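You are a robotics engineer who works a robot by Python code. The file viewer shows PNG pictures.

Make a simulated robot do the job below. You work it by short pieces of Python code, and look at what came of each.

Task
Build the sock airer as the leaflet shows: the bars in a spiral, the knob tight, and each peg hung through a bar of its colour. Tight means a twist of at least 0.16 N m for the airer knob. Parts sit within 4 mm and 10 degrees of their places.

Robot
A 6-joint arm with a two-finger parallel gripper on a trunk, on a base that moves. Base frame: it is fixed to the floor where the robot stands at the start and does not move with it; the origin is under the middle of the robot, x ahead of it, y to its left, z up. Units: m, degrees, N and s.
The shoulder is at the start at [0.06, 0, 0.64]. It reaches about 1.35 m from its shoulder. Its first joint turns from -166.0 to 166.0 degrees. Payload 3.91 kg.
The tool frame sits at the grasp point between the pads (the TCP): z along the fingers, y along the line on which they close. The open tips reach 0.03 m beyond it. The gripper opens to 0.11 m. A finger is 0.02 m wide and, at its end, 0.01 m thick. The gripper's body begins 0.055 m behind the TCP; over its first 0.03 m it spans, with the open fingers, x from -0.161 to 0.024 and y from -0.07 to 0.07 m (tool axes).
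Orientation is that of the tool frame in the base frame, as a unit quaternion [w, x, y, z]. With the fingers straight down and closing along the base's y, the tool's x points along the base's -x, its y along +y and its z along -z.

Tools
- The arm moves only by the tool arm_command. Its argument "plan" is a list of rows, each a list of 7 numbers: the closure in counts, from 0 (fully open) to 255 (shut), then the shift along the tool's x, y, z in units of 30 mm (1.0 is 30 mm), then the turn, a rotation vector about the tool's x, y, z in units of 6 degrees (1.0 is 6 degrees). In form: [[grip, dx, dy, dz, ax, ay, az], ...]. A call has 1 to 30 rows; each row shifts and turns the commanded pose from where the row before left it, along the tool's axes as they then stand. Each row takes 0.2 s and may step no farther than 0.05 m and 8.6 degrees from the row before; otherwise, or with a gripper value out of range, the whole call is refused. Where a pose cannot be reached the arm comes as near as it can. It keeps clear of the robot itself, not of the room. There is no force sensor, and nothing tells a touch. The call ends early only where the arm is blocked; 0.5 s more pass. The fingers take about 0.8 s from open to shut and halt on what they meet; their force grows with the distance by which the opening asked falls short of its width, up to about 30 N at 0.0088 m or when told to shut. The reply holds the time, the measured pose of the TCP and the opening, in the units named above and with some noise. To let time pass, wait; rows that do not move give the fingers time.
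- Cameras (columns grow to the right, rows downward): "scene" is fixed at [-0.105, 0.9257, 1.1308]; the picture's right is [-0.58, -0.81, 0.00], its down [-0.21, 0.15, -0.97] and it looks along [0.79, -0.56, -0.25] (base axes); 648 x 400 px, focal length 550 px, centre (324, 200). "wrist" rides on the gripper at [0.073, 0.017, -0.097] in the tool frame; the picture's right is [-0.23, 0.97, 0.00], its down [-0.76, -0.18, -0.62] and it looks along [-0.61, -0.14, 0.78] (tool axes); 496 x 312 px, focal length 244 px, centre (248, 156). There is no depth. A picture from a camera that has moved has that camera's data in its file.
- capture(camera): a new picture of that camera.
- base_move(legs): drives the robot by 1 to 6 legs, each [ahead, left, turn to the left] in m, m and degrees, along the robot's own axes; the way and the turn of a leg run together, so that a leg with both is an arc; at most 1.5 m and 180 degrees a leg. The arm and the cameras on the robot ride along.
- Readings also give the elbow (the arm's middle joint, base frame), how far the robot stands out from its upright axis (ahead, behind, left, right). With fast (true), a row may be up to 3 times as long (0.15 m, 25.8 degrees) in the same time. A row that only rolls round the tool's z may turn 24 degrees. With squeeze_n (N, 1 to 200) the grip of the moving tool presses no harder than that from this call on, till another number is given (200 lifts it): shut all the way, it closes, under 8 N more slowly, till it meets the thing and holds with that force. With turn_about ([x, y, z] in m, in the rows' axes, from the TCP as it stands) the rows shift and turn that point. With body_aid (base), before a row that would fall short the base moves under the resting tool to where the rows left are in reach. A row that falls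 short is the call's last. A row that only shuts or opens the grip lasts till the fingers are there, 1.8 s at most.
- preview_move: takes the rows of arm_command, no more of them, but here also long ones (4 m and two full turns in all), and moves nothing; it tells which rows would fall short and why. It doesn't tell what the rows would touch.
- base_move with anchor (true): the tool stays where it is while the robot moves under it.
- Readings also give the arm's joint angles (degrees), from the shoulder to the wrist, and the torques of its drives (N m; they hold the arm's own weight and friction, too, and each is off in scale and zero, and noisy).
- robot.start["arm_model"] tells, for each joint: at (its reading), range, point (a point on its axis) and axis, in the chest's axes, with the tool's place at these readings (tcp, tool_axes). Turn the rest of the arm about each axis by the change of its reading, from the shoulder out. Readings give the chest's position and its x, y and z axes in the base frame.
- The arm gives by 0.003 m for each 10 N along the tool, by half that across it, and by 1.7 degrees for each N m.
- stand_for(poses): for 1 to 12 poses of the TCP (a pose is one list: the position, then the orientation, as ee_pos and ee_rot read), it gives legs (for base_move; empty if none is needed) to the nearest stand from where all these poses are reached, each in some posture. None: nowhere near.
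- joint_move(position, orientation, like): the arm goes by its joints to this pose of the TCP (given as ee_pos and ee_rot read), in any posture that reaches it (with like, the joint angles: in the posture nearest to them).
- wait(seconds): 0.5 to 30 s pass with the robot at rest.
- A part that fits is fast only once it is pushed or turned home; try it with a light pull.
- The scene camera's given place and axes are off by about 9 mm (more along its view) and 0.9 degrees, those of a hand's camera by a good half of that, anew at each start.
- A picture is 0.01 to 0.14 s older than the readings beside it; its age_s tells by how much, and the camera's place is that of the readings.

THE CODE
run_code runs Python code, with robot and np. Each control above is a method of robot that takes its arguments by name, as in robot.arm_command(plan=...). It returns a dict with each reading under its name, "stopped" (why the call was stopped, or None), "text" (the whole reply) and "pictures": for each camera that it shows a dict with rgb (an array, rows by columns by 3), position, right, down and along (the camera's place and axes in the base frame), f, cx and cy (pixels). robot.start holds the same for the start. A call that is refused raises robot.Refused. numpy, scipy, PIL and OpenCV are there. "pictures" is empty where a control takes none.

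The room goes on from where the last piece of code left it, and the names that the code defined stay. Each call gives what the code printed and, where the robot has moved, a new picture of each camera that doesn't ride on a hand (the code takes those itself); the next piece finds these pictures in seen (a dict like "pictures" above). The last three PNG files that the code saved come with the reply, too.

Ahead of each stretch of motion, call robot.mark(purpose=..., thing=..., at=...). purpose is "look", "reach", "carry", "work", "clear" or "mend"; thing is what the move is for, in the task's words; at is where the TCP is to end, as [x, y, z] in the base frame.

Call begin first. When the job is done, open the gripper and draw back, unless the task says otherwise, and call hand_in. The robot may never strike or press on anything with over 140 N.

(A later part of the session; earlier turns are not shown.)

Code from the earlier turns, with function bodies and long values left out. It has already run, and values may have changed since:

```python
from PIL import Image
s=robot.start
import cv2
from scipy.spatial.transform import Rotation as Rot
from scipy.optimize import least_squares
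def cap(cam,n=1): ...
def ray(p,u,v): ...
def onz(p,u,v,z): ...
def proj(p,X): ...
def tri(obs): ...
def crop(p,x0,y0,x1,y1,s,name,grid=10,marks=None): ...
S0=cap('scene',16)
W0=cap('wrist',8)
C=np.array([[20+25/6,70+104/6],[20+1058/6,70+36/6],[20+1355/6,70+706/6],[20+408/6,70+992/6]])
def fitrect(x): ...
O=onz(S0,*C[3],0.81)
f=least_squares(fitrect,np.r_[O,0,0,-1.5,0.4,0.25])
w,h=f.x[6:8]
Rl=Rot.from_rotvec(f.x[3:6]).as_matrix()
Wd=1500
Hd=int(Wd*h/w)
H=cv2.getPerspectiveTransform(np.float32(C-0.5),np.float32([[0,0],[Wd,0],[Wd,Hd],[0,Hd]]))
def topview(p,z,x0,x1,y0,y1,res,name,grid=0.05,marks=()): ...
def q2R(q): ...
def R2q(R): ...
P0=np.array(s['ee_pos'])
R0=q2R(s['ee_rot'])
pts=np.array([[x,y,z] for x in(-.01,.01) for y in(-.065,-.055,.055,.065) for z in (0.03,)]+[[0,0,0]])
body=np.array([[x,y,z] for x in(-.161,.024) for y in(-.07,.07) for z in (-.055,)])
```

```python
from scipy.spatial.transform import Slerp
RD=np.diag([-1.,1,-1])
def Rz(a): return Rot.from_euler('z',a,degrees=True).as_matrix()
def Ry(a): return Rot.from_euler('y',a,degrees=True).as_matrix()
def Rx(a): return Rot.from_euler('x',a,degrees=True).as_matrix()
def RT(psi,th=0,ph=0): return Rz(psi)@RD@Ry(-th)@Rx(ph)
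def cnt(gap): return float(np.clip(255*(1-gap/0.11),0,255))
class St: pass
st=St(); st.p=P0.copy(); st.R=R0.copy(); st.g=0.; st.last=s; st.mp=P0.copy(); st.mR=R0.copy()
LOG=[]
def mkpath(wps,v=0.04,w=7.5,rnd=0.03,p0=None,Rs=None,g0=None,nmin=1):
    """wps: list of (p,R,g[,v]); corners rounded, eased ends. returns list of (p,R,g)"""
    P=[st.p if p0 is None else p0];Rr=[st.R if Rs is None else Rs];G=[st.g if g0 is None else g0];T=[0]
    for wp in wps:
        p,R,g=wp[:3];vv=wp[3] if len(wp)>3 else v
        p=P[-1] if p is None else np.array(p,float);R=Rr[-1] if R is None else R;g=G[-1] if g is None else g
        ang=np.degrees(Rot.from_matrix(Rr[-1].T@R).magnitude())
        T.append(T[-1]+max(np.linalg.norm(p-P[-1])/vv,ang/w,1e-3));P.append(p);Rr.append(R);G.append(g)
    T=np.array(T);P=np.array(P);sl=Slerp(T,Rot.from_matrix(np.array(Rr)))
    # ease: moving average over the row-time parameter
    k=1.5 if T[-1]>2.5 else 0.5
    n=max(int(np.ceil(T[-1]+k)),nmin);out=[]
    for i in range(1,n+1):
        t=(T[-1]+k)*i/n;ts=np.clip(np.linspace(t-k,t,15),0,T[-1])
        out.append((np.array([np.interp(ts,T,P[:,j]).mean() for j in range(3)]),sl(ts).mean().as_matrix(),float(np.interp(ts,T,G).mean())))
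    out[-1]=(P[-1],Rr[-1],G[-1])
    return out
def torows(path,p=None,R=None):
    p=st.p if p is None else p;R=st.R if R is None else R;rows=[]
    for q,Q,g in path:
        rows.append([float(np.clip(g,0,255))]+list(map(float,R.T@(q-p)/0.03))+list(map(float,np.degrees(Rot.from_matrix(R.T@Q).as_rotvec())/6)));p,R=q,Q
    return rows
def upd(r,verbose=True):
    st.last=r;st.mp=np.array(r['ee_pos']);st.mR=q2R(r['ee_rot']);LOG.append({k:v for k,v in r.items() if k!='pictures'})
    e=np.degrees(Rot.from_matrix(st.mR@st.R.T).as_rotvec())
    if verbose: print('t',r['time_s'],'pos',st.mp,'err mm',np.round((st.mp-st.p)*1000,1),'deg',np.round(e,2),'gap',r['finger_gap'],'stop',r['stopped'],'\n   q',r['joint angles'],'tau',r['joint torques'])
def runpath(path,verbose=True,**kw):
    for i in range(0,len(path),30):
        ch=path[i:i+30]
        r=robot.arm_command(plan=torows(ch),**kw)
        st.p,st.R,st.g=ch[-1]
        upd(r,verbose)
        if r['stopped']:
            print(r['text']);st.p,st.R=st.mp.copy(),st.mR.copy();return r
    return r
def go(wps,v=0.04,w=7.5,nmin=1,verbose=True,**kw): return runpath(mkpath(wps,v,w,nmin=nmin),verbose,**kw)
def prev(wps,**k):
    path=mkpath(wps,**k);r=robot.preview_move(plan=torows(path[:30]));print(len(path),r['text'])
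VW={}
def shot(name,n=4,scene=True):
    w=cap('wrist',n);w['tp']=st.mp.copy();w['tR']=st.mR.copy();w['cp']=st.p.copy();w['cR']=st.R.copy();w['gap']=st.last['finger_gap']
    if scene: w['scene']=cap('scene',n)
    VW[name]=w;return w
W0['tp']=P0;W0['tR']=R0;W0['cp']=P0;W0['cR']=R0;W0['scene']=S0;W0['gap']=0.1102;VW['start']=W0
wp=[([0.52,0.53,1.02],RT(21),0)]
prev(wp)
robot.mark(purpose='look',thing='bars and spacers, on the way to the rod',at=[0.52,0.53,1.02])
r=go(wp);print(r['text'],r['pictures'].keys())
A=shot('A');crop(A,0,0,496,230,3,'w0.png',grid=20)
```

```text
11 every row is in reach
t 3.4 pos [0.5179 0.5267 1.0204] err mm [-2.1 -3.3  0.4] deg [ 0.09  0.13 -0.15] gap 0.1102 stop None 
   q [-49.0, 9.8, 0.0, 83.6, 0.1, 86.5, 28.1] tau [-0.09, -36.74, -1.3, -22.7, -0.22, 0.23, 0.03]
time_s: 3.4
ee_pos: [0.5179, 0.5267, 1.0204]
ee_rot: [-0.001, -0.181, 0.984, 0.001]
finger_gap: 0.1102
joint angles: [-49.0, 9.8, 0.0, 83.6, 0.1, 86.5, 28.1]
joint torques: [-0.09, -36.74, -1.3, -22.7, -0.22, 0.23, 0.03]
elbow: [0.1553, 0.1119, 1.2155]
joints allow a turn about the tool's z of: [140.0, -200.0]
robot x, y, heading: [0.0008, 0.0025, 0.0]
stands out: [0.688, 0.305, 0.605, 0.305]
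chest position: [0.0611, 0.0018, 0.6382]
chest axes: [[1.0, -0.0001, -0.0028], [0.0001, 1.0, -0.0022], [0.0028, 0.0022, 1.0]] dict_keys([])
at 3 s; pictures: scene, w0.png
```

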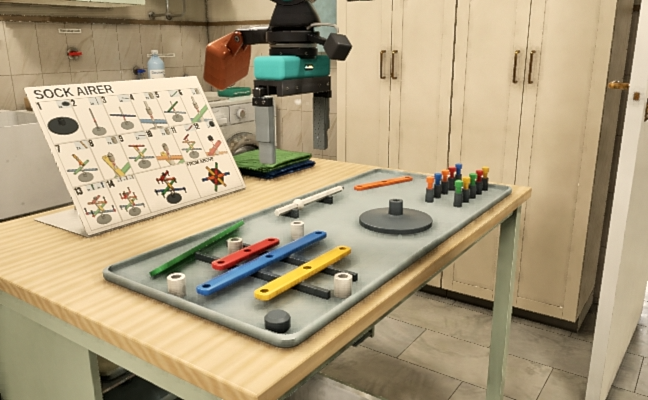

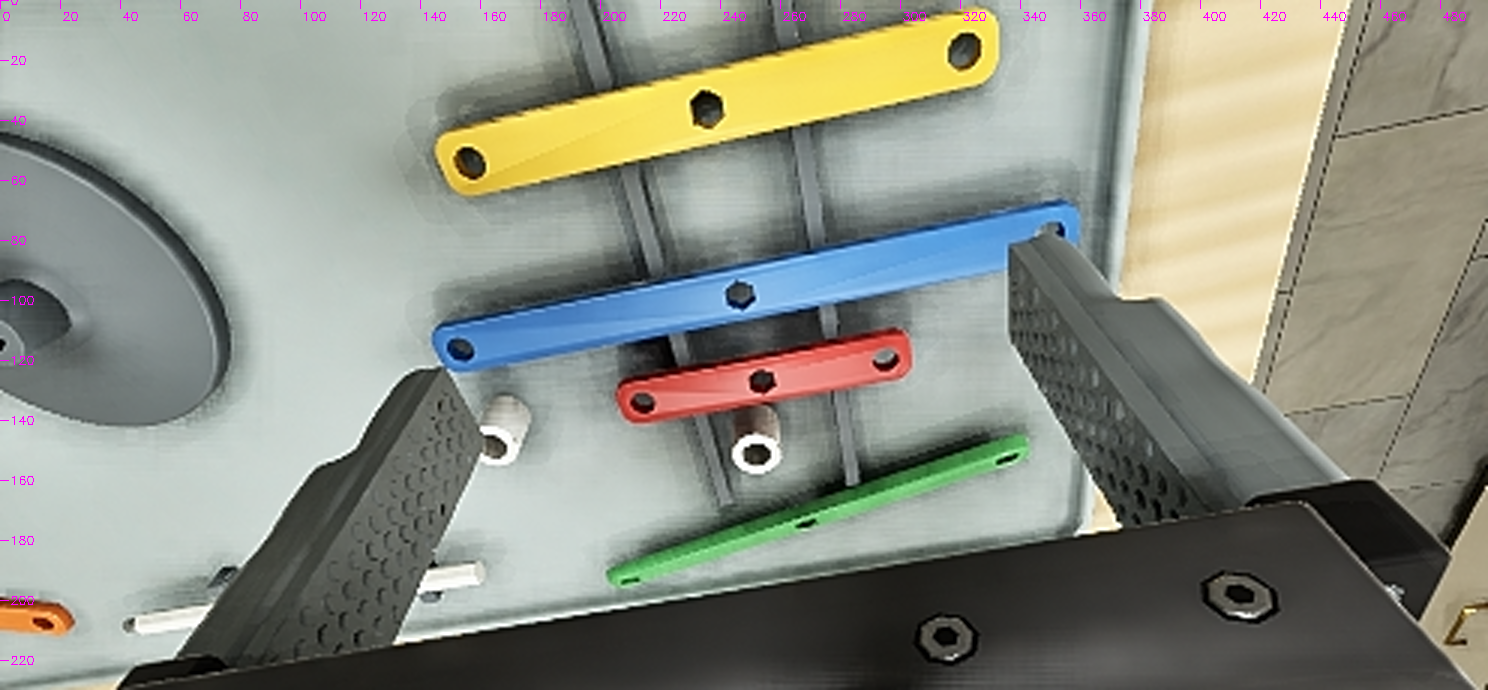

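```python
SA=A['scene']
body=np.array([[x,y,z] for x in(-.161,.024) for y in(-.07,.07) for z in (-.055,)]+[[.073,.017,-.097]])
crop(SA,190,0,370,175,6,'tray.png',grid=20,marks=proj(SA,A['tp']+np.r_[pts,body]@A['tR'].T))
for i in range(3):
    r=robot.wait(seconds=0.5);upd(r)
    w=cap('wrist');print(w['position'],w['along'],w['right'], st.mR.T@(w['position']-st.mp))
crop(A,130,0,370,200,6,'w0.png',grid=10)
```

```text
t 3.9 pos [0.518  0.5268 1.0203] err mm [-2.  -3.2  0.3] deg [ 0.09  0.13 -0.15] gap 0.1102 stop None 
   q [-49.0, 9.8, 0.0, 83.6, 0.1, 86.5, 28.1] tau [0.57, -38.05, -0.82, -22.23, 0.06, 0.07, 0.03]
[0.4433 0.5174 1.1196] [ 0.6155  0.0843 -0.7835] [-0.1351  0.9908  0.0005] [ 0.0733  0.018  -0.0991]
t 4.4 pos [0.5179 0.5268 1.0203] err mm [-2.1 -3.2  0.3] deg [ 0.09  0.13 -0.15] gap 0.1102 stop None 
   q [-49.0, 9.8, 0.0, 83.6, 0.1, 86.5, 28.1] tau [0.15, -37.28, -1.28, -21.4, 0.0, 0.13, 0.05]
[0.4433 0.5174 1.1197] [ 0.6156  0.0843 -0.7835] [-0.1351  0.9908  0.0005] [ 0.0732  0.018  -0.0992]
t 4.9 pos [0.5179 0.5268 1.0203] err mm [-2.1 -3.2  0.3] deg [ 0.09  0.13 -0.15] gap 0.1102 stop None 
   q [-49.0, 9.8, 0.0, 83.6, 0.1, 86.5, 28.1] tau [0.67, -37.36, -0.7, -22.51, 0.01, 0.1, 0.02]
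[0.4433 0.5174 1.1197] [ 0.6156  0.0843 -0.7835] [-0.1351  0.9908  0.0005] [ 0.0732  0.018  -0.0992]
at 5 s; pictures: scene, tray.png, w0.png
```

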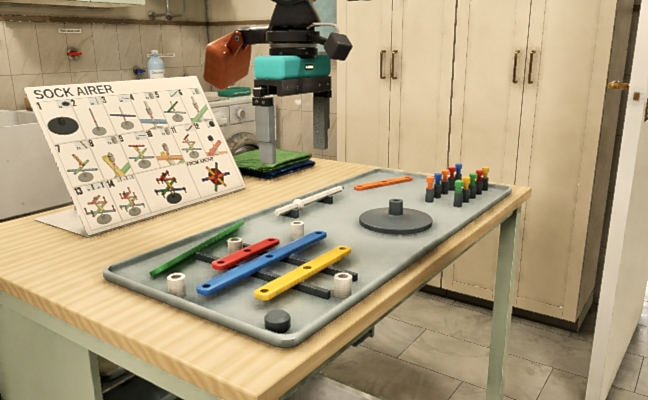

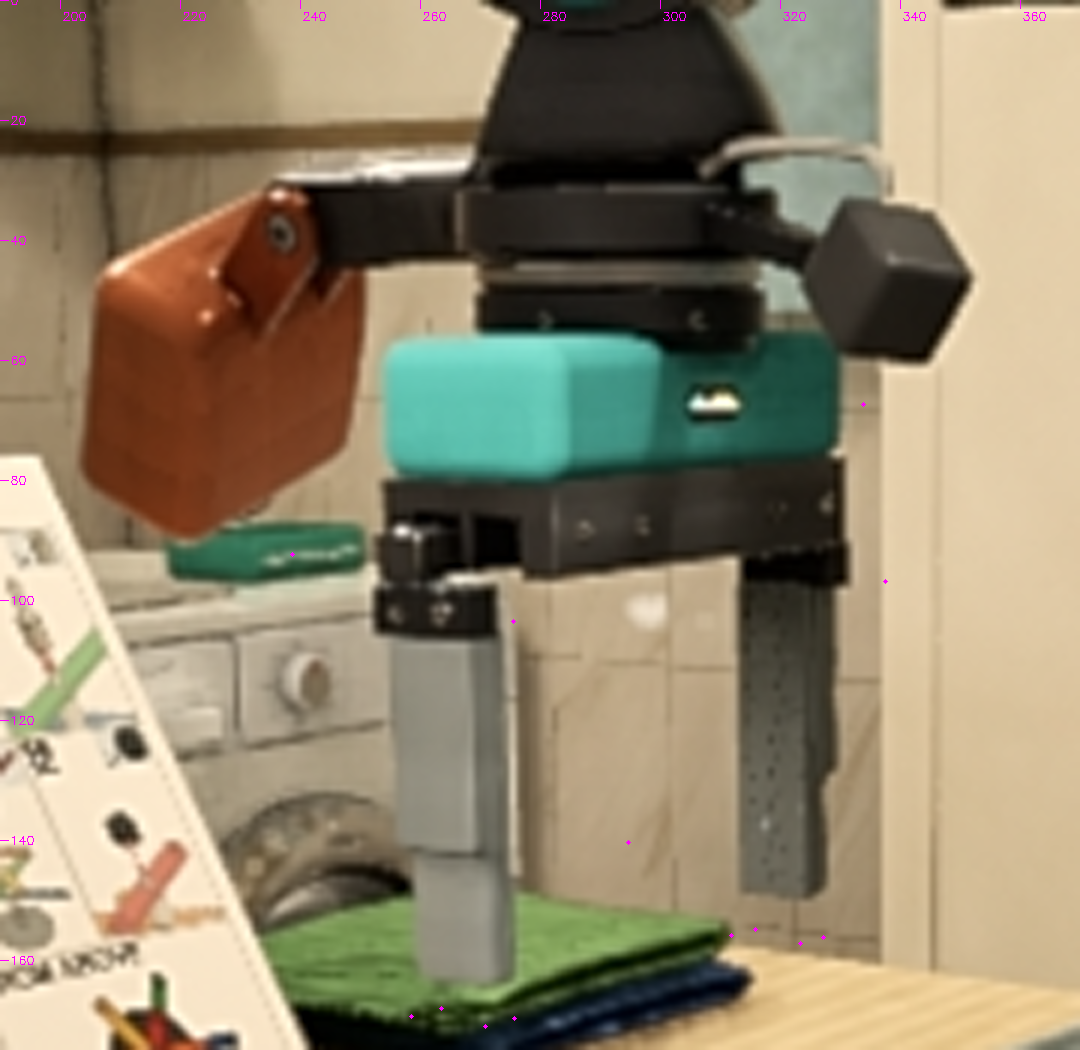

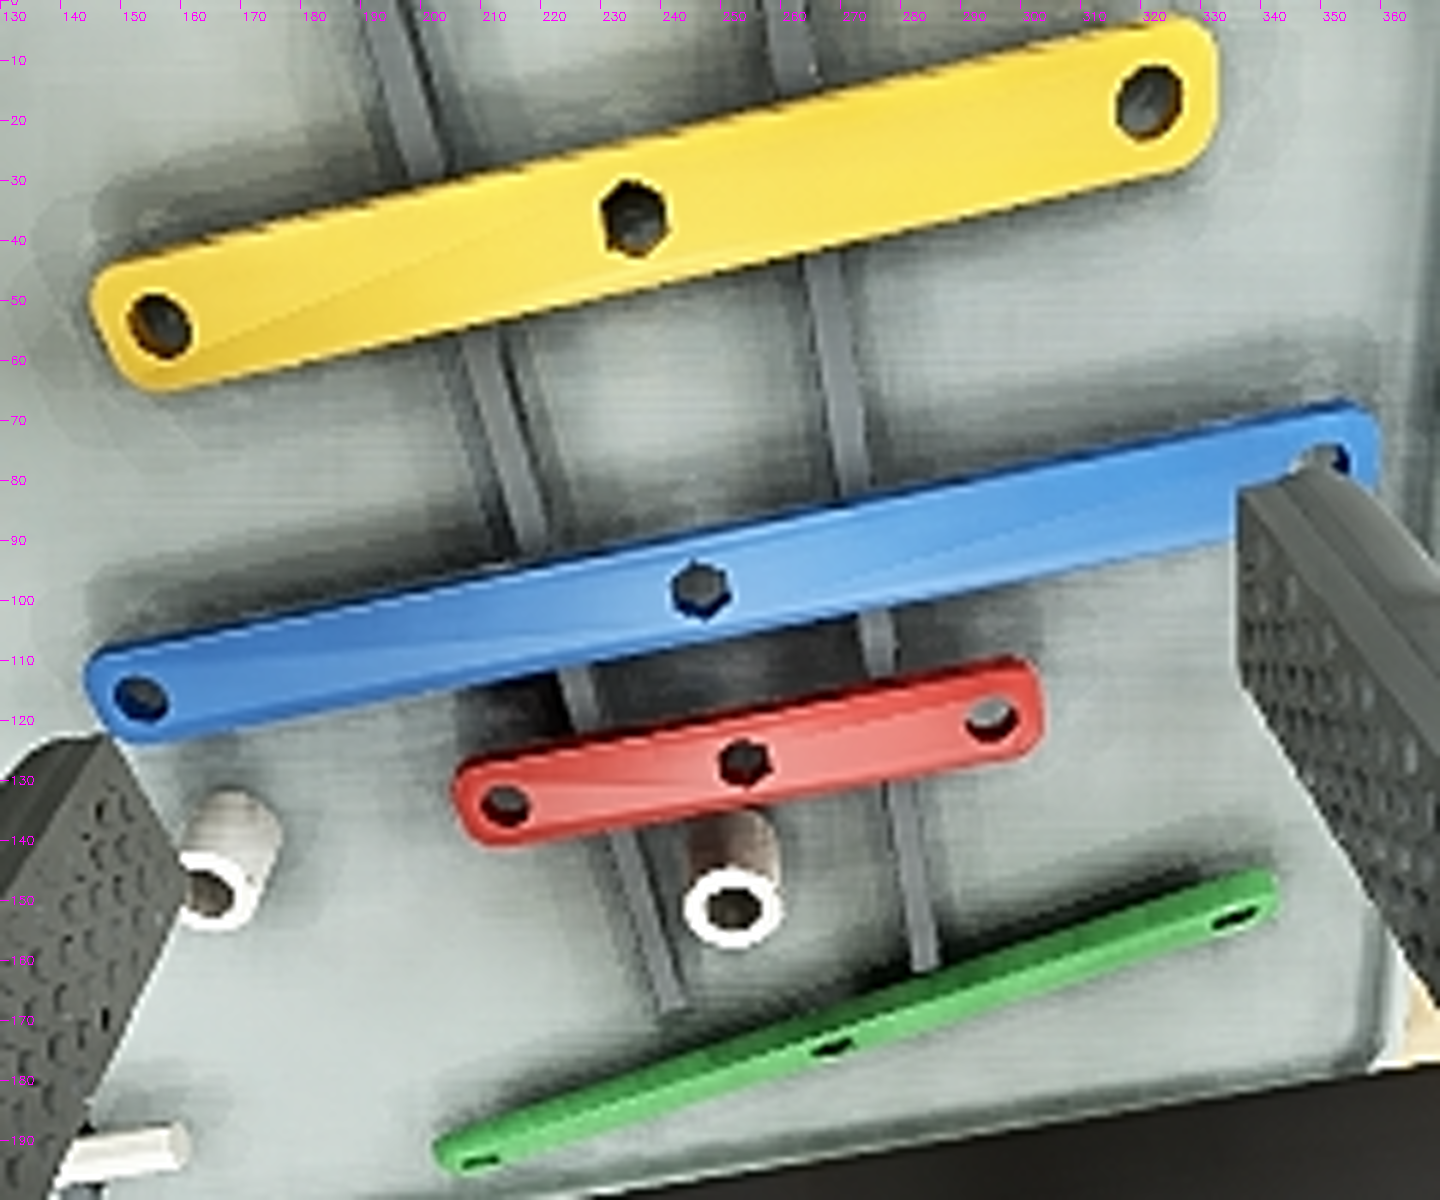

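```python
print(tri([(S0,396,200.3),(A,0.3,115)]))
print(tri([(S0,307,267.5),(A,235.6,36.3)]),tri([(S0,269.3,256.2),(A,246.8,98.3)]),tri([(S0,247.3,250.4),(A,254.2,127)]))
print(tri([(S0,277,213),(A,160.5,191)]),tri([(S0,342.5,187.7),(A,43,208)]))
wp=[([0.625,0.21,0.92],RT(75),0)]
prev(wp)
robot.mark(purpose='look',thing="socket of the airer's foot, on the way to the rod",at=[0.625,0.21,0.92])
r=go(wp)
B=shot('B');crop(B,0,0,496,230,3,'w0.png',grid=20)
print(B['tR'].T@(B['position']-B['tp']))
```

```text
(array([0.6158, 0.2496, 0.8715]), [array([-2.5,  1. ]), array([-5.9, -1.6])])
(array([0.507 , 0.5139, 0.8373]), [array([1. , 0.1]), array([1. , 1.1])]) (array([0.5759, 0.5355, 0.8378]), [array([1.3, 0.4]), array([1.1, 1.3])]) (array([0.616 , 0.5511, 0.8382]), [array([1.5, 0.6]), array([1.2, 1.4])])
(array([0.7513, 0.4172, 0.8449]), [array([0.7, 0.3]), array([0.6, 0.7])]) (array([0.8027, 0.2252, 0.8576]), [array([-0.3,  0. ]), array([-0.5, -0.1])])
11 every row is in reach
t 7.6 pos [0.625  0.2074 0.9219] err mm [ 0.  -2.6  1.9] deg [ 0.32 -0.04 -0.11] gap 0.1102 stop None 
   q [-20.1, 1.2, 0.0, 104.4, 0.3, 74.2, -54.9] tau [0.36, -29.88, -0.84, -21.17, 0.22, 0.11, 0.13]
[ 0.0728  0.0175 -0.0974]
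at 8 s; pictures: scene, w0.png
```

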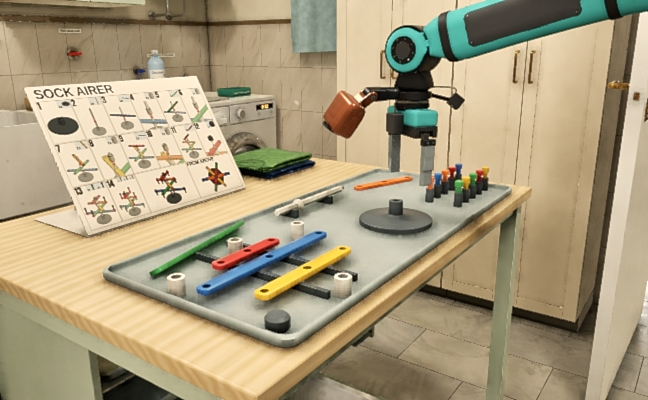

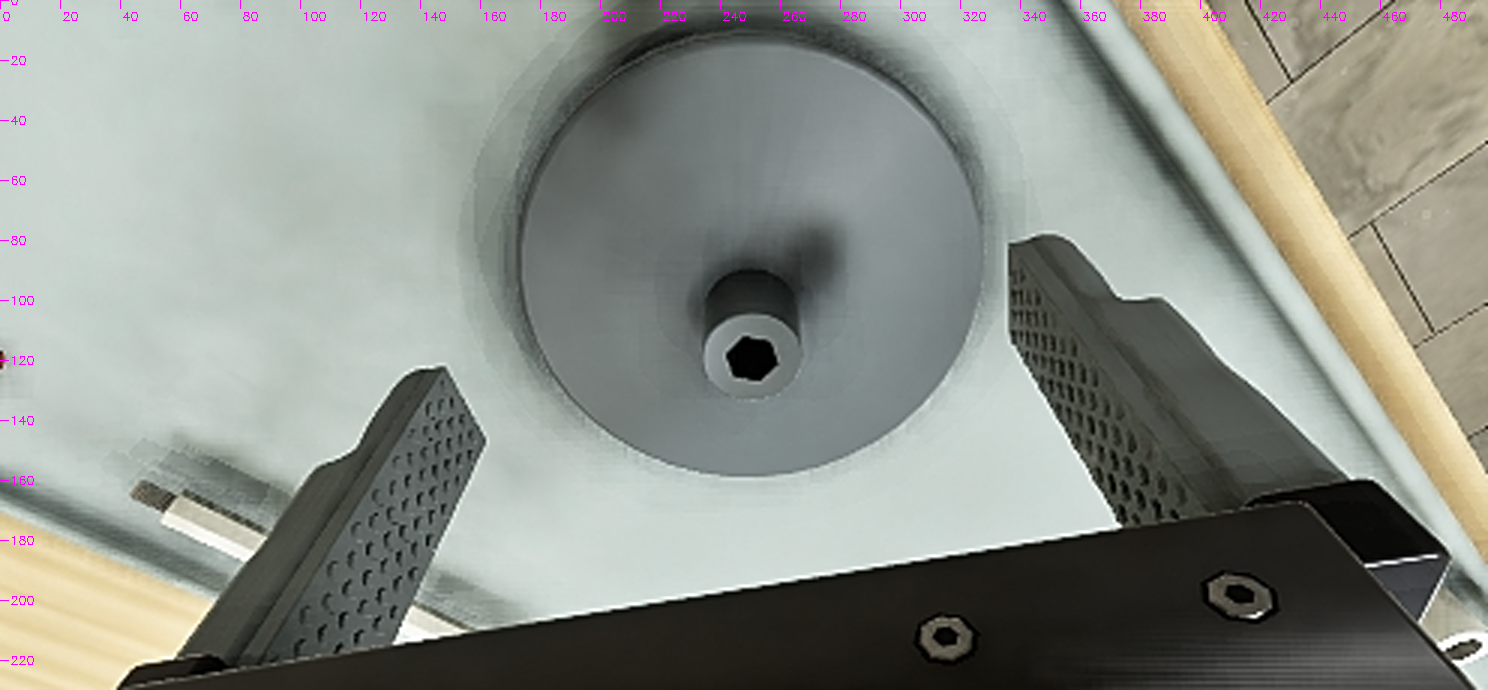

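```python
for l in [s]+LOG: print(l['time_s'],l['ee_pos'],l['ee_rot'],l['chest position'],l['chest axes'],l['robot x, y, heading'])
def camR(p): 
    M=np.array([p['right'],p['down'],p['along']]).T;u,_,vt=np.linalg.svd(M);return u@vt
for k,v in VW.items(): print(k,v['tR'].T@(v['position']-v['tp']),np.degrees(Rot.from_matrix(v['tR'].T@camR(v)).as_rotvec()))
crop(B,220,85,280,140,16,'w0.png',grid=5)
crop(B,30,110,200,220,8,'tray.png',grid=10)
crop(B,320,65,400,135,12,'top.png',grid=5)
```

```text
0.0 [0.1877, 0.5798, 1.0936] [-0.001, 0.0, 1.0, 0.0] [0.0614, 0.001, 0.6396] [[1.0, 0.0, -0.0014], [0.0, 1.0, -0.002], [0.0014, 0.002, 1.0]] [0.0008, 0.0025, 0.0]
3.4 [0.5179, 0.5267, 1.0204] [-0.001, -0.181, 0.984, 0.001] [0.0611, 0.0018, 0.6382] [[1.0, -0.0001, -0.0028], [0.0001, 1.0, -0.0022], [0.0028, 0.0022, 1.0]] [0.0008, 0.0025, 0.0]
3.9 [0.518, 0.5268, 1.0203] [-0.001, -0.181, 0.984, 0.001] [0.0611, 0.0018, 0.6382] [[1.0, 0.0, -0.0029], [0.0, 1.0, -0.0022], [0.0029, 0.0022, 1.0]] [0.0008, 0.0025, 0.0]
4.4 [0.5179, 0.5268, 1.0203] [-0.001, -0.181, 0.984, 0.001] [0.0611, 0.0018, 0.6382] [[1.0, 0.0, -0.0029], [0.0, 1.0, -0.0022], [0.0029, 0.0022, 1.0]] [0.0008, 0.0025, 0.0]
4.9 [0.5179, 0.5268, 1.0203] [-0.001, -0.181, 0.984, 0.001] [0.0611, 0.0018, 0.6382] [[1.0, 0.0, -0.0029], [0.0, 1.0, -0.0022], [0.0029, 0.0022, 1.0]] [0.0008, 0.0025, 0.0]
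7.6 [0.625, 0.2074, 0.9219] [0.002, -0.608, 0.794, 0.002] [0.062, 0.0008, 0.6396] [[1.0, 0.0001, -0.003], [-0.0001, 1.0, -0.0007], [0.003, 0.0007, 1.0]] [0.0008, 0.0025, 0.0]
start [ 0.0734  0.0165 -0.0982] [-27.5104 -34.6071  98.7281]
A [ 0.0733  0.018  -0.0991] [-27.3467 -34.5621  98.6745]
B [ 0.0728  0.0175 -0.0974] [-27.4499 -34.4357  98.6518]
at 8 s; pictures: w0.png, tray.png, top.png
```

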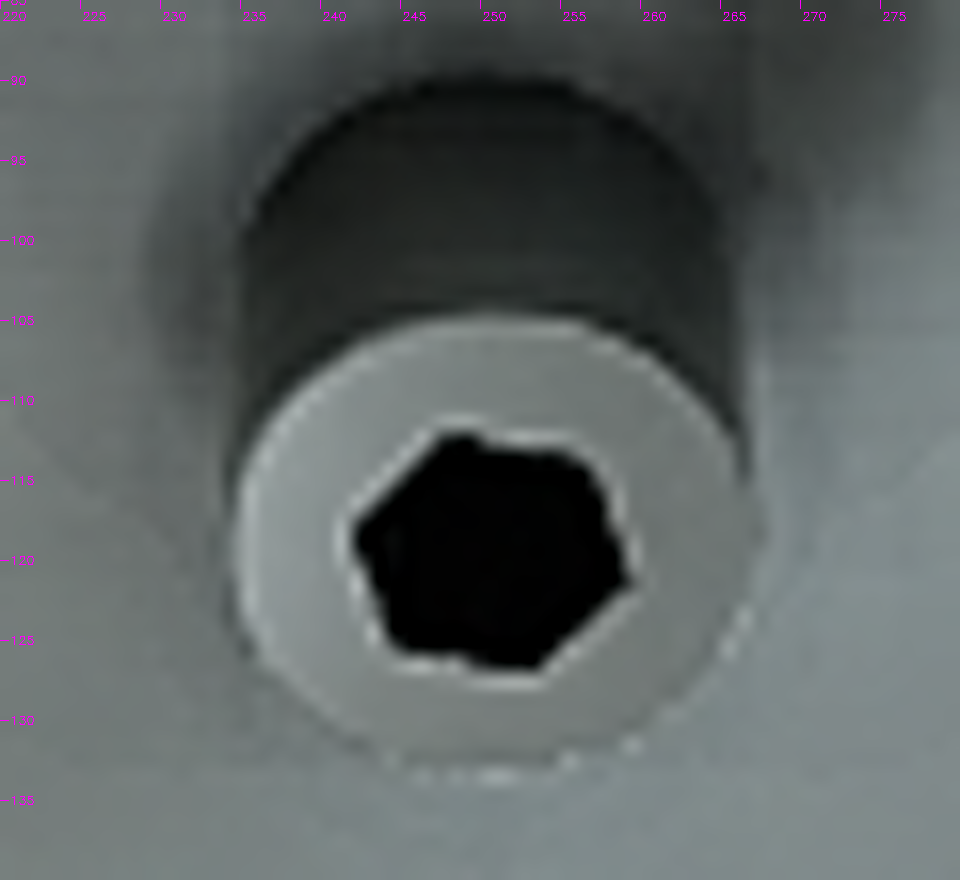

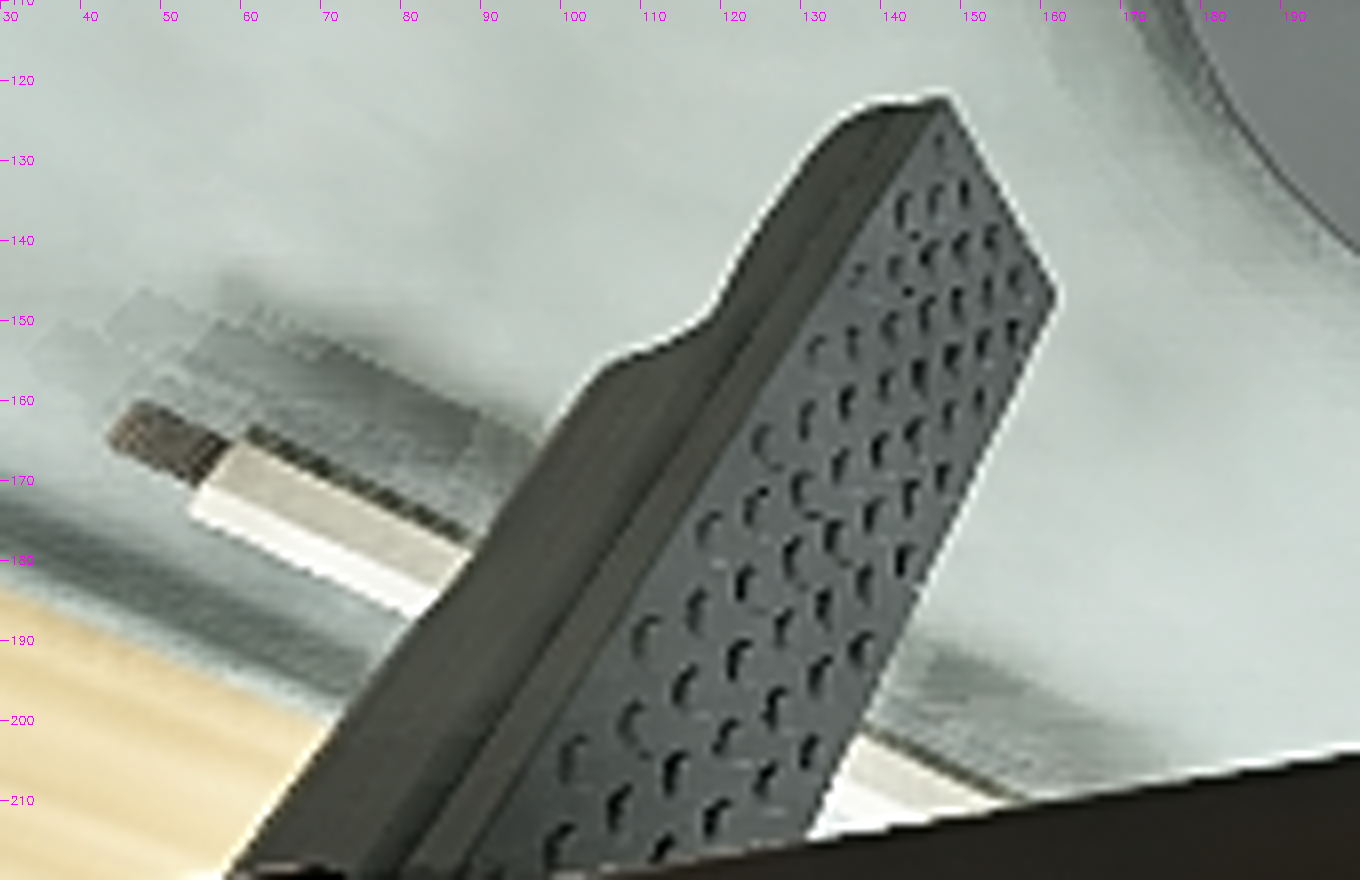

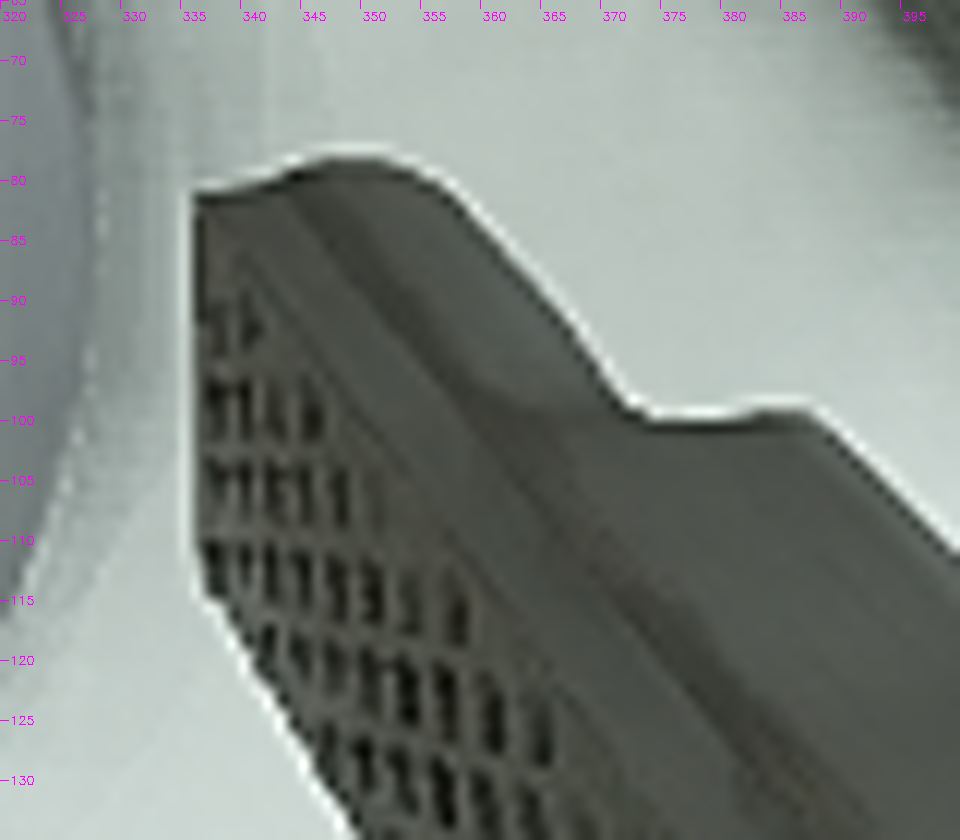

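```python
from scipy.ndimage import map_coordinates, gaussian_filter
def samp(im,u,v):
    u=np.asarray(u,float);v=np.asarray(v,float)
    if im.ndim==2: return map_coordinates(im,[v-0.5,u-0.5],order=3,mode='nearest')
    return np.stack([map_coordinates(im[...,c],[v-0.5,u-0.5],order=3,mode='nearest') for c in range(3)],-1)
def blob(p,u,v,a,b,dark=True):
    """centroid of the dark (or bright) blob near u,v with half sizes a,b"""
    im=p['rgb'].max(-1) if dark else -p['rgb'].min(-1)
    for it in range(3):
        U,V=np.meshgrid(np.arange(-a-1.5,a+1.51,0.125),np.arange(-b-1.2,b+1.21,0.125))
        I=samp(im,u+U,v+V);rr=(U/(a+1.2))**2+(V/(b+0.9))**2
        hi=np.median(I[(rr>0.8)&(rr<1.1)]);lo=np.percentile(I[rr<1],10)
        m=(I<(hi+lo)/2)&(rr<1.1)
        yy,xx=np.nonzero(m);hull=cv2.convexHull(np.stack([U[m],V[m]],-1).astype(np.float32));M=cv2.moments(hull)
        u+=M['m10']/M['m00'];v+=M['m01']/M['m00']
    return round(float(u),2),round(float(v),2)
def edge(p,a,b,wd=2.0,n=30,sign=0,ch=None):
    """subpixel edge points along segment a-b"""
    a=np.array(a,float);b=np.array(b,float);d=(b-a)/np.linalg.norm(b-a);nn=np.array([-d[1],d[0]])
    t=np.linspace(0,1,n)[:,None];c=a+(b-a)*t;sN=np.arange(-wd,wd+.01,0.1)
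    I=samp(p['rgb'] if ch is None else ch(p['rgb']),c[:,0:1]+sN*nn[0],c[:,1:2]+sN*nn[1])
    g=np.gradient(I,axis=1)
    if g.ndim==3: g=np.linalg.norm(g,axis=2) if sign==0 else sign*g.mean(2)
    else: g=np.abs(g) if sign==0 else sign*g
    o=sN[np.argmax(g,1)];ok=np.ones(n,bool)
    for it in range(4):
        k=np.polyfit(t[ok,0],o[ok],1);e=o-np.polyval(k,t[:,0]);ok=np.abs(e)<max(0.25,2*np.median(np.abs(e))*1.48)
    return np.array([a+nn*k[1],b+nn*(k[0]+k[1])])
OBS=[] # (view, cam, point, u, v, sigma)
def ob(view,cam,name,u,v,sg=0.3,ab=None):
    if ab: u,v=blob(VW[view] if cam=='w' else VW[view]['scene'],u,v,*ab)
    OBS[:]=[o for o in OBS if o[:3]!=(view,cam,name)];OBS.append((view,cam,name,u,v,sg));return u,v
for n,u,v,ab in [('yL',264.3,291,(5,2.3)),('yC',307,267.5,(4.2,1.8)),('yR',342.3,248.3,(3.4,1.3)),('bL',206.3,285.9,(4.4,1.9)),('bC',269.3,256.2,(3.8,1.5)),('bR',318.6,232.8,(3.3,1.2)),('rL',220.7,262.2,(3.7,1.5)),('rC',247.3,250.4,(3.6,1.4)),('rR',271.2,240,(3.2,1.2)),('s1',343,276.2,(5,1.8)),('s2',234.8,239.7,(3.8,1.2)),('s3',297,223,(3.5,1)),('s4',176,276.7,(5,1.8)),('sock',396,200.3,(3,0.9)),('oL',359,186.3,(2.5,0.7)),('oC',384,181.4,(2.6,0.7)),('oR',407.2,177.3,(2.3,0.6))]:
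    print(n,ob('start','s',n,u,v,0.3,ab),end=' ')
for n,u,v,ab in [('yL',321.5,17,(5.6,6.2)),('yC',235.6,36.3,(5.8,6.3)),('yR',156.6,54.3,(5.3,5.3)),('bC',246.8,98.3,(5,4.8)),('bR',153.4,116.3,(4.4,4)),('rL',295,119.7,(4.3,4)),('rC',254.2,127,(4.6,4)),('rR',214.2,134.2,(4,3.5)),('s2',252.2,151.5,(4.6,3.7)),('oL',14.3,207.5,(3,2.2))]:
    print(n,ob('A','w',n,u,v,0.3,ab),end=' ')
print(ob('start','w','s1',238,176.4,0.3,(3.2,2.6)),ob('start','w','yL',290.3,178.8,0.3,(2.5,2)),ob('B','w','sock',250.7,119.5,0.2,(9,8)),ob('B','w','s1',487.5,215.5,0.7))
ob('start','w','knob',296.9,150.4,0.5);ob('start','s','knob',277.5,315.7,0.6)
ob('A','w','sock',-0.5,115.0,1.0)
LN={'padL+':edge(B,(146,124.5),(100,199.5),1.5),'padL-':edge(B,(160.5,150.5),(133,209.5)),'padR-':edge(B,(338,116.5),(370,169)),'body':edge(B,(140,213),(365,177.5),3),'tipL':edge(B,(149.5,124),(161,144.7)),'tipR':edge(B,(336,83),(336.2,111))}
print(LN)
crop(B,80,60,400,230,5,'w0.png',grid=20,marks=np.concatenate(list(LN.values())))
crop(S0,150,165,420,330,6,'tray.png',marks=[o[3:5] for o in OBS if o[1]=='s'])
crop(B,440,180,496,240,12,'top.png',marks=[(487.5,215.5)])
```

```text
yL (264.26, 290.8) yC (307.3, 267.64) yR (342.44, 248.48) bL (206.34, 286.01) bC (269.24, 256.32) bR (318.62, 232.85) rL (220.86, 262.29) rC (247.34, 250.56) rR (271.29, 239.89) s1 (342.91, 276.12) s2 (233.58, 238.83) s3 (296.89, 223.02) s4 (175.93, 276.71) sock (396.22, 200.4) oL (358.99, 185.86) oC (384.11, 181.45) oR (407.41, 177.39) yL (321.54, 17.06) yC (235.62, 36.47) yR (156.75, 54.43) bC (246.77, 98.48) bR (153.59, 116.59) rL (295.43, 120.42) rC (254.09, 127.23) rR (214.34, 134.4) s2 (252.27, 151.5) oL (14.5, 207.87) (238.13, 176.59) (290.31, 179.03) (250.7, 119.6) (487.5, 215.5)
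{'padL+': array([[146.5181, 124.8178],
       [100.1977, 199.6213]]), 'padL-': array([[160.6596, 150.5744],
       [133.2754, 209.6284]]), 'padR-': array([[338.6631, 116.0958],
       [369.9916, 169.0051]]), 'body': array([[140.0902, 213.5716],
       [365.0189, 177.6198]]), 'tipL': array([[149.4979, 124.0011],
       [161.0137, 144.6924]]), 'tipR': array([[336.0297,  82.9998],
       [336.1611, 111.0003]])}
at 8 s; pictures: w0.png, tray.png, top.png
```

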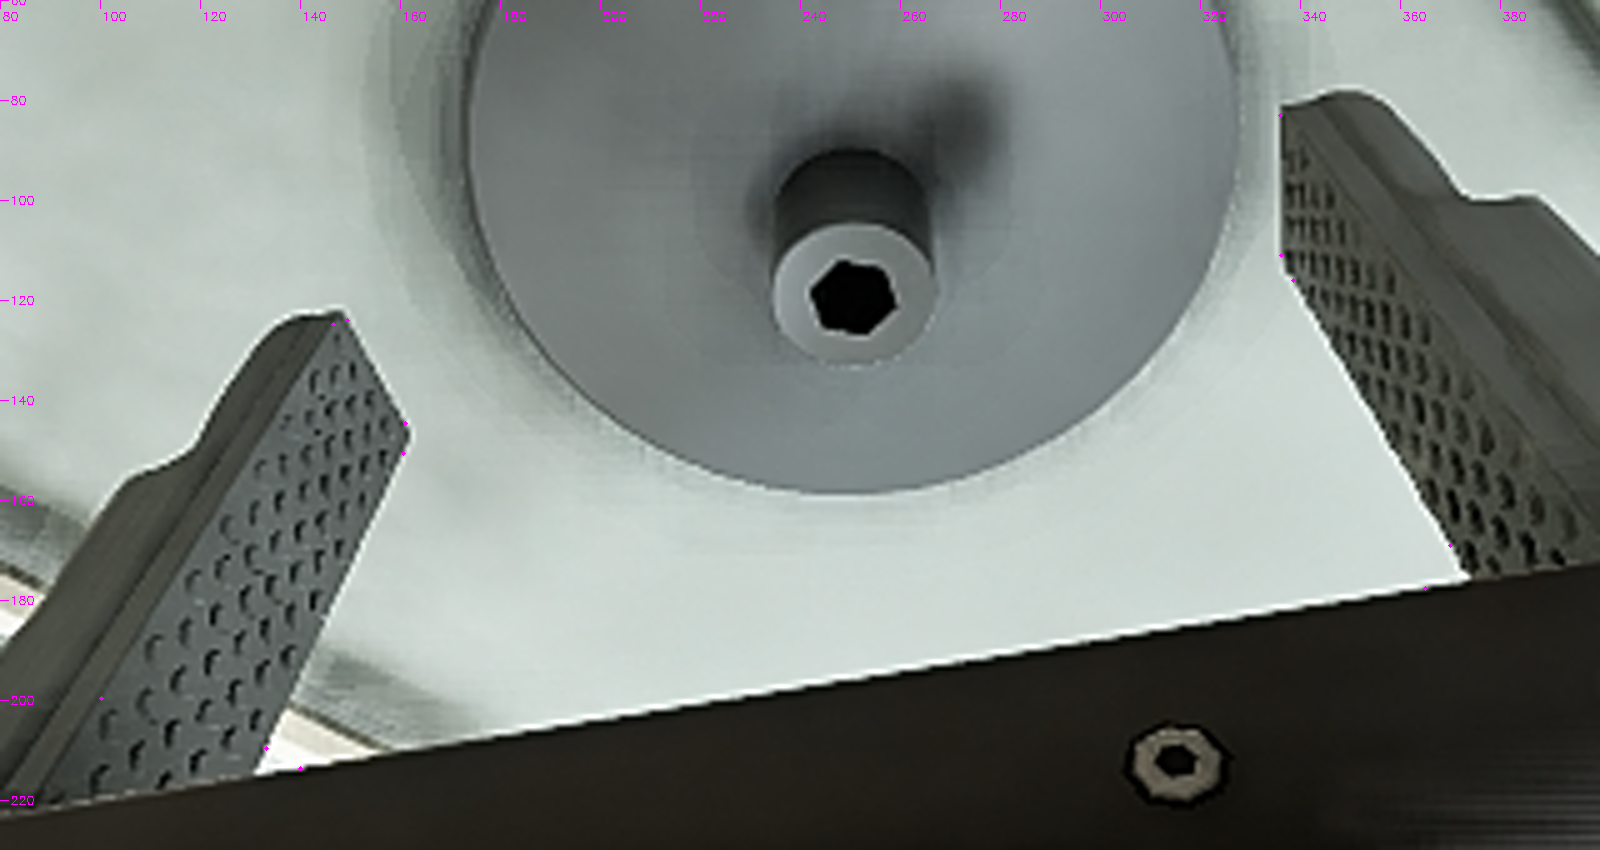

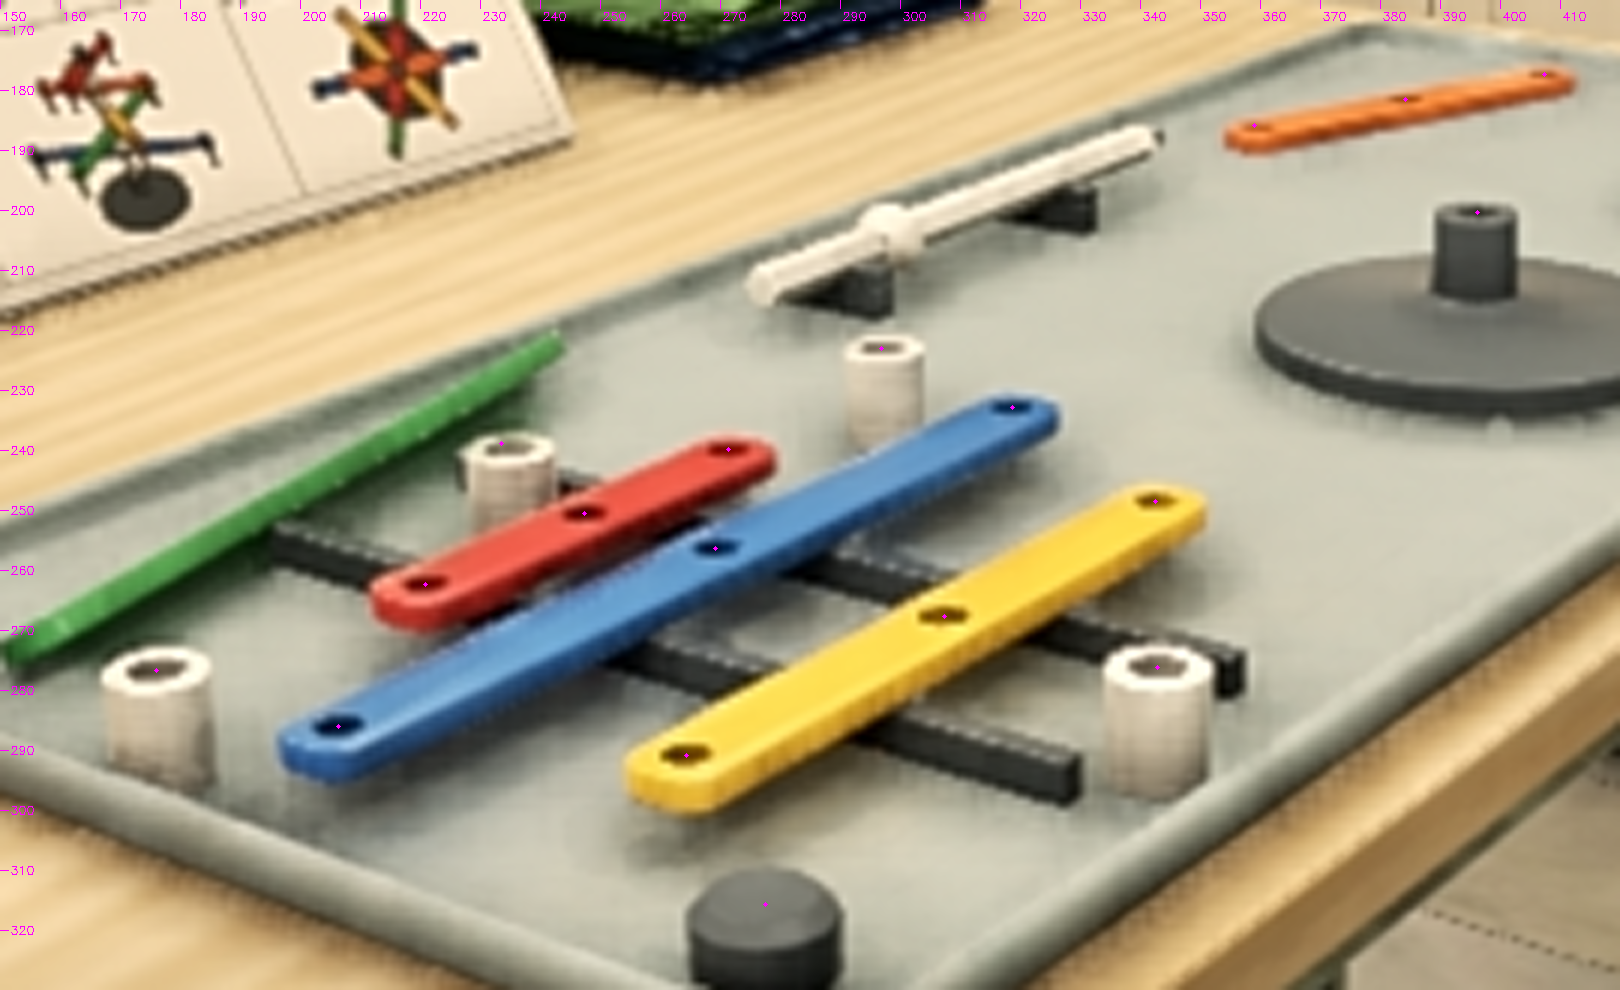

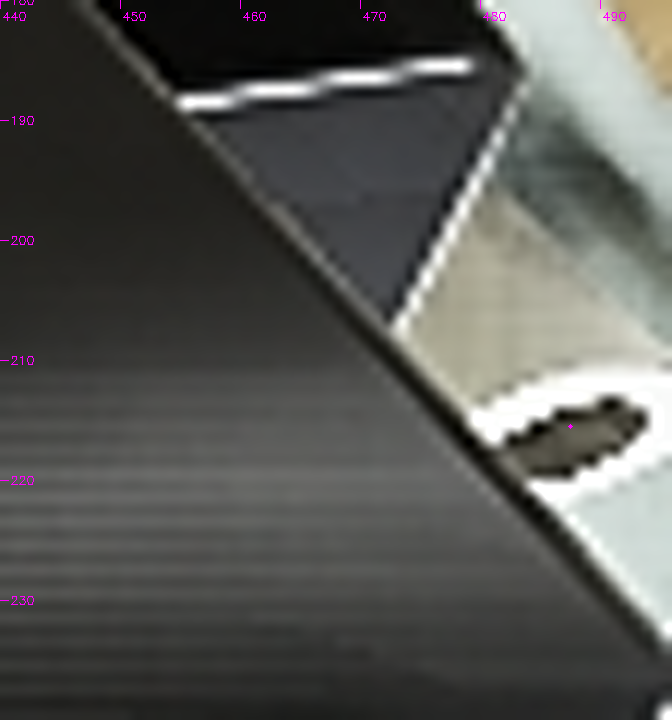

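```python
ob('start','s','s2',234.7,239.7,0.4);ob('B','w','s1',487.3,216.6,0.5);ob('start','s','oL',359.1,186.2,0.3);ob('A','w','rL',295.1,119.8,0.4)
# tool-fixed points seen in the scene camera: (view, sx, sy, u, v, sigma)
TOBS=[('start',-1,-1,494.2,131.4,.5),('start',1,-1,513.5,133.7,1.),('start',1,1,418,148.7,.6),('A',-1,-1,313.3,148.8,.5),('A',1,-1,324,150,.8),('A',1,1,275.6,163.5,.6)]
Cn=np.array([0.0731,0.0173,-0.098]);CRn=Rot.from_matrix([v['tR'].T@camR(v) for v in VW.values()]).mean().as_matrix()
SRn=camR(S0)
def mkcam(pos,R,base): return dict(position=pos,right=R[:,0],down=R[:,1],along=R[:,2],f=base['f'],cx=base['cx'],cy=base['cy'],rgb=base.get('rgb'))
def ex(w): return Rot.from_rotvec(w).as_matrix()
def lineres(cam,X0,X1,seg):
    a,b=proj(cam,np.array([X0,X1],float));d=(b-a)/np.linalg.norm(b-a);return (seg-a)@np.array([-d[1],d[0]])
SAMEZ=[['yL','yC','yR','bL','bC','bR','rL','rC','rR'],['s1','s2','s3','s4'],['oL','oC','oR']]
MID=[('yL','yC','yR'),('bL','bC','bR'),('rL','rC','rR'),('oL','oC','oR')]
class Cal: pass
cal=Cal();cal.P={};cal.V={};cal.x=None
def BA(verbose=True,sp=0.0008,sr=0.12):
    views=sorted({o[0] for o in OBS if o[1]=='w'}|{o[0] for o in TOBS});names=sorted({o[2] for o in OBS})
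    X0=[]
    for n in names:
        if n in cal.P: X0.append(cal.P[n]);continue
        o=[(VW[v] if c=='w' else S0,u,w) for v,c,m,u,w,_ in OBS if m==n]
        X0.append(tri(o)[0] if len(o)>1 else onz(*o[0],0.84))
    nv=len(views)
    def unpack(x):
        he=(Cn+x[0:3],CRn@ex(x[3:6]));sc=mkcam(S0['position']+x[6:9],SRn@ex(x[9:12]),S0)
        T={v:(VW[v]['tp']+x[16+6*i:19+6*i],ex(x[19+6*i:22+6*i])@VW[v]['tR']) for i,v in enumerate(views)}
        return he,sc,T,dict(zip(names,x[16+6*nv:].reshape(-1,3)))
    def res(x,lab=False):
        he,sc,T,P=unpack(x);hw,tz,bx,hy=0.01+x[12],0.03+x[13],0.024+x[14],0.0551+x[15];R=[];L=[]
        cams={v:mkcam(T[v][0]+T[v][1]@he[0],T[v][1]@he[1],W0) for v in views}
        for v,c,n,u,w,sg in OBS: R.append((proj(cams[v] if c=='w' else sc,P[n])-[u,w])/sg);L.append((v,c,n))
        for v,sx,sy,u,w,sg in TOBS: R.append((proj(sc,T[v][0]+T[v][1]@[sx*hw,sy*(VW[v]['gap']/2+x[15]),tz])-[u,w])/sg);L.append((v,'finger',sx,sy))
        tc=mkcam(he[0],he[1],W0)
        for k,a,b,sg in [('padL+',[hw,-hy,0],[hw,-hy,tz],.5),('padL-',[-hw,-hy,0],[-hw,-hy,tz],.3),('padR-',[-hw,hy,0],[-hw,hy,tz],.3),('tipL',[hw,-hy,tz],[-hw,-hy,tz],.3),('tipR',[hw,hy,tz],[-hw,hy,tz],.3),('body',[bx,-.05,-.055],[bx,.05,-.055],.2)]:
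            R.append(lineres(tc,a,b,LN[k])/sg);L.append(k)
        R.append((proj(tc,[hw,hy,tz])-[336.0,80.8])/.5);L.append('cornerR')
        for v in views:
            R.append(np.r_[(T[v][0]-VW[v]['tp'])/sp,np.degrees(Rot.from_matrix(T[v][1]@VW[v]['tR'].T).as_rotvec())/sr]);L.append((v,'ee'))
            R.append(np.r_[(T[v][0]+T[v][1]@Cn-VW[v]['position'])/sp,np.degrees(Rot.from_matrix(T[v][1]@CRn@camR(VW[v]).T).as_rotvec())/sr]);L.append((v,'cam'))
        R.append(np.r_[x[0:3]/.004,np.degrees(x[3:6])/.5,x[6:9]/.009,np.degrees(x[9:12])/.8,x[12]/.0005,x[13]/.0007,x[14]/.01,x[15]/.0002]);L.append('prior')
        for g in SAMEZ:
            z=np.array([P[n][2] for n in g if n in P])
            if len(z): R.append((z-z.mean())/.0002);L.append('z')
        for a,b,c in MID:
            if a in P and b in P and c in P: R.append((P[a]+P[c]-2*P[b])/.0002);L.append('mid')
        return (R,L) if lab else np.concatenate(R)
    x0=np.r_[np.zeros(16+6*nv) ,np.ravel(X0)]
    if cal.x is not None: x0[:16]=cal.x[:16]
    f=least_squares(res,x0,x_scale=1e-3,loss='soft_l1',f_scale=2)
    cal.x=f.x;cal.he,cal.sc,cal.V,cal.P=unpack(f.x)
    sd=np.sqrt(np.diag(np.linalg.pinv(f.jac.T@f.jac)))
    print('cost',f.cost,'he',cal.he[0],np.degrees(f.x[3:6]),'sd',sd[:3]*1000,np.degrees(sd[3:6]),'\nscene',f.x[6:9],np.degrees(f.x[9:12]),'geom',f.x[12:16])
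    for r_,l in zip(*res(f.x,True)):
        if np.abs(r_).max()>(1.5 if verbose else 3): print('  ',l,np.round(r_,1))
    if verbose:
        for i,v in enumerate(views): print(v,'dpos',np.round(f.x[16+6*i:19+6*i]*1000,1),'vs cmd',np.round((cal.V[v][0]-VW[v]['cp'])*1000,1),np.round(np.degrees(Rot.from_matrix(cal.V[v][1]@VW[v]['cR'].T).as_rotvec()),2))
        for i,n in enumerate(names): print(n,cal.P[n],np.round(sd[16+6*nv+3*i:19+6*nv+3*i]*1000,1))
def toolpose(v):
    if isinstance(v,str):
        if v in cal.V: return cal.V[v]
        v=VW[v]
    R2=camR(v)@CRn.T;R=Rot.from_matrix([v['tR'],R2]).mean().as_matrix()
    return (v['tp']+v['position']-R@Cn)/2,R
def WC(v):
    p,R=toolpose(v);return mkcam(p+R@cal.he[0],R@cal.he[1],VW[v] if isinstance(v,str) else v)
def SC(v):
    c=dict(cal.sc);c['rgb']=(VW[v] if isinstance(v,str) else v)['scene']['rgb'];return c
def TC(v): return mkcam(cal.he[0],cal.he[1],VW[v] if isinstance(v,str) else v)
BA()
```

```text
cost 17.279023602014156 he [ 0.0696  0.0202 -0.0984] [0.0985 0.0599 0.1111] sd [0.3294 0.3493 0.897 ] [0.1319 0.1209 0.0559] 
scene [-0.0028 -0.0039  0.0084] [-1.309  -0.4974  0.4031] geom [-0.0004  0.0001 -0.0011  0.0002]
   ('A', 'w', 'sock') [-3.4 -1.5]
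   ('start', 's', 'oL') [ 1.5 -0.5]
   prior [-0.9  0.7 -0.1  0.2  0.1  0.2 -0.3 -0.4  0.9 -1.6 -0.6  0.5 -0.8  0.1 -0.1  1.1]
A dpos [-0.2  0.3  0.5] vs cmd [-2.3 -3.   0.9] [ 0.04  0.17 -0.14]
B dpos [-0.2  0.2 -0. ] vs cmd [-0.2 -2.4  1.9] [ 0.34  0.   -0.07]
start dpos [-0.1 -0.5 -0.2] vs cmd [-0.1 -0.5 -0.2] [-0.01 -0.04 -0.07]
bC [0.582  0.5388 0.8257] [1.  0.7 1.1]
bL [0.539  0.6607 0.8257] [1.2 0.8 1.1]
bR [0.625  0.417  0.8257] [1.1 0.9 1.1]
knob [0.409  0.6266 0.8262] [1.8 1.  1.7]
oC [0.869  0.0531 0.8121] [5.2 5.1 2.6]
oL [0.8715 0.128  0.8121] [4.6 4.2 2.6]
oR [ 0.8666 -0.0218  0.8121] [6.3 6.4 2.6]
rC [0.6236 0.5545 0.8257] [1.  0.8 1.1]
rL [0.6043 0.6089 0.8257] [1.1 0.8 1.1]
rR [0.6429 0.5001 0.8257] [1.1 0.8 1.1]
s1 [0.4425 0.5035 0.833 ] [0.9 0.9 1.1]
s2 [0.6608 0.5575 0.8331] [1.2 0.8 1.1]
s3 [0.6737 0.4298 0.833 ] [2.3 1.7 1.1]
s4 [0.5769 0.688  0.833 ] [2.  1.1 1.1]
sock [0.6315 0.234  0.85  ] [0.6 0.7 1.2]
yC [0.5106 0.5169 0.8257] [0.8 0.7 1.1]
yL [0.4796 0.6051 0.8257] [0.8 0.7 1.1]
yR [0.5417 0.4288 0.8257] [0.8 0.8 1.1]
at 8 s; pictures: none, as the robot has not moved
```

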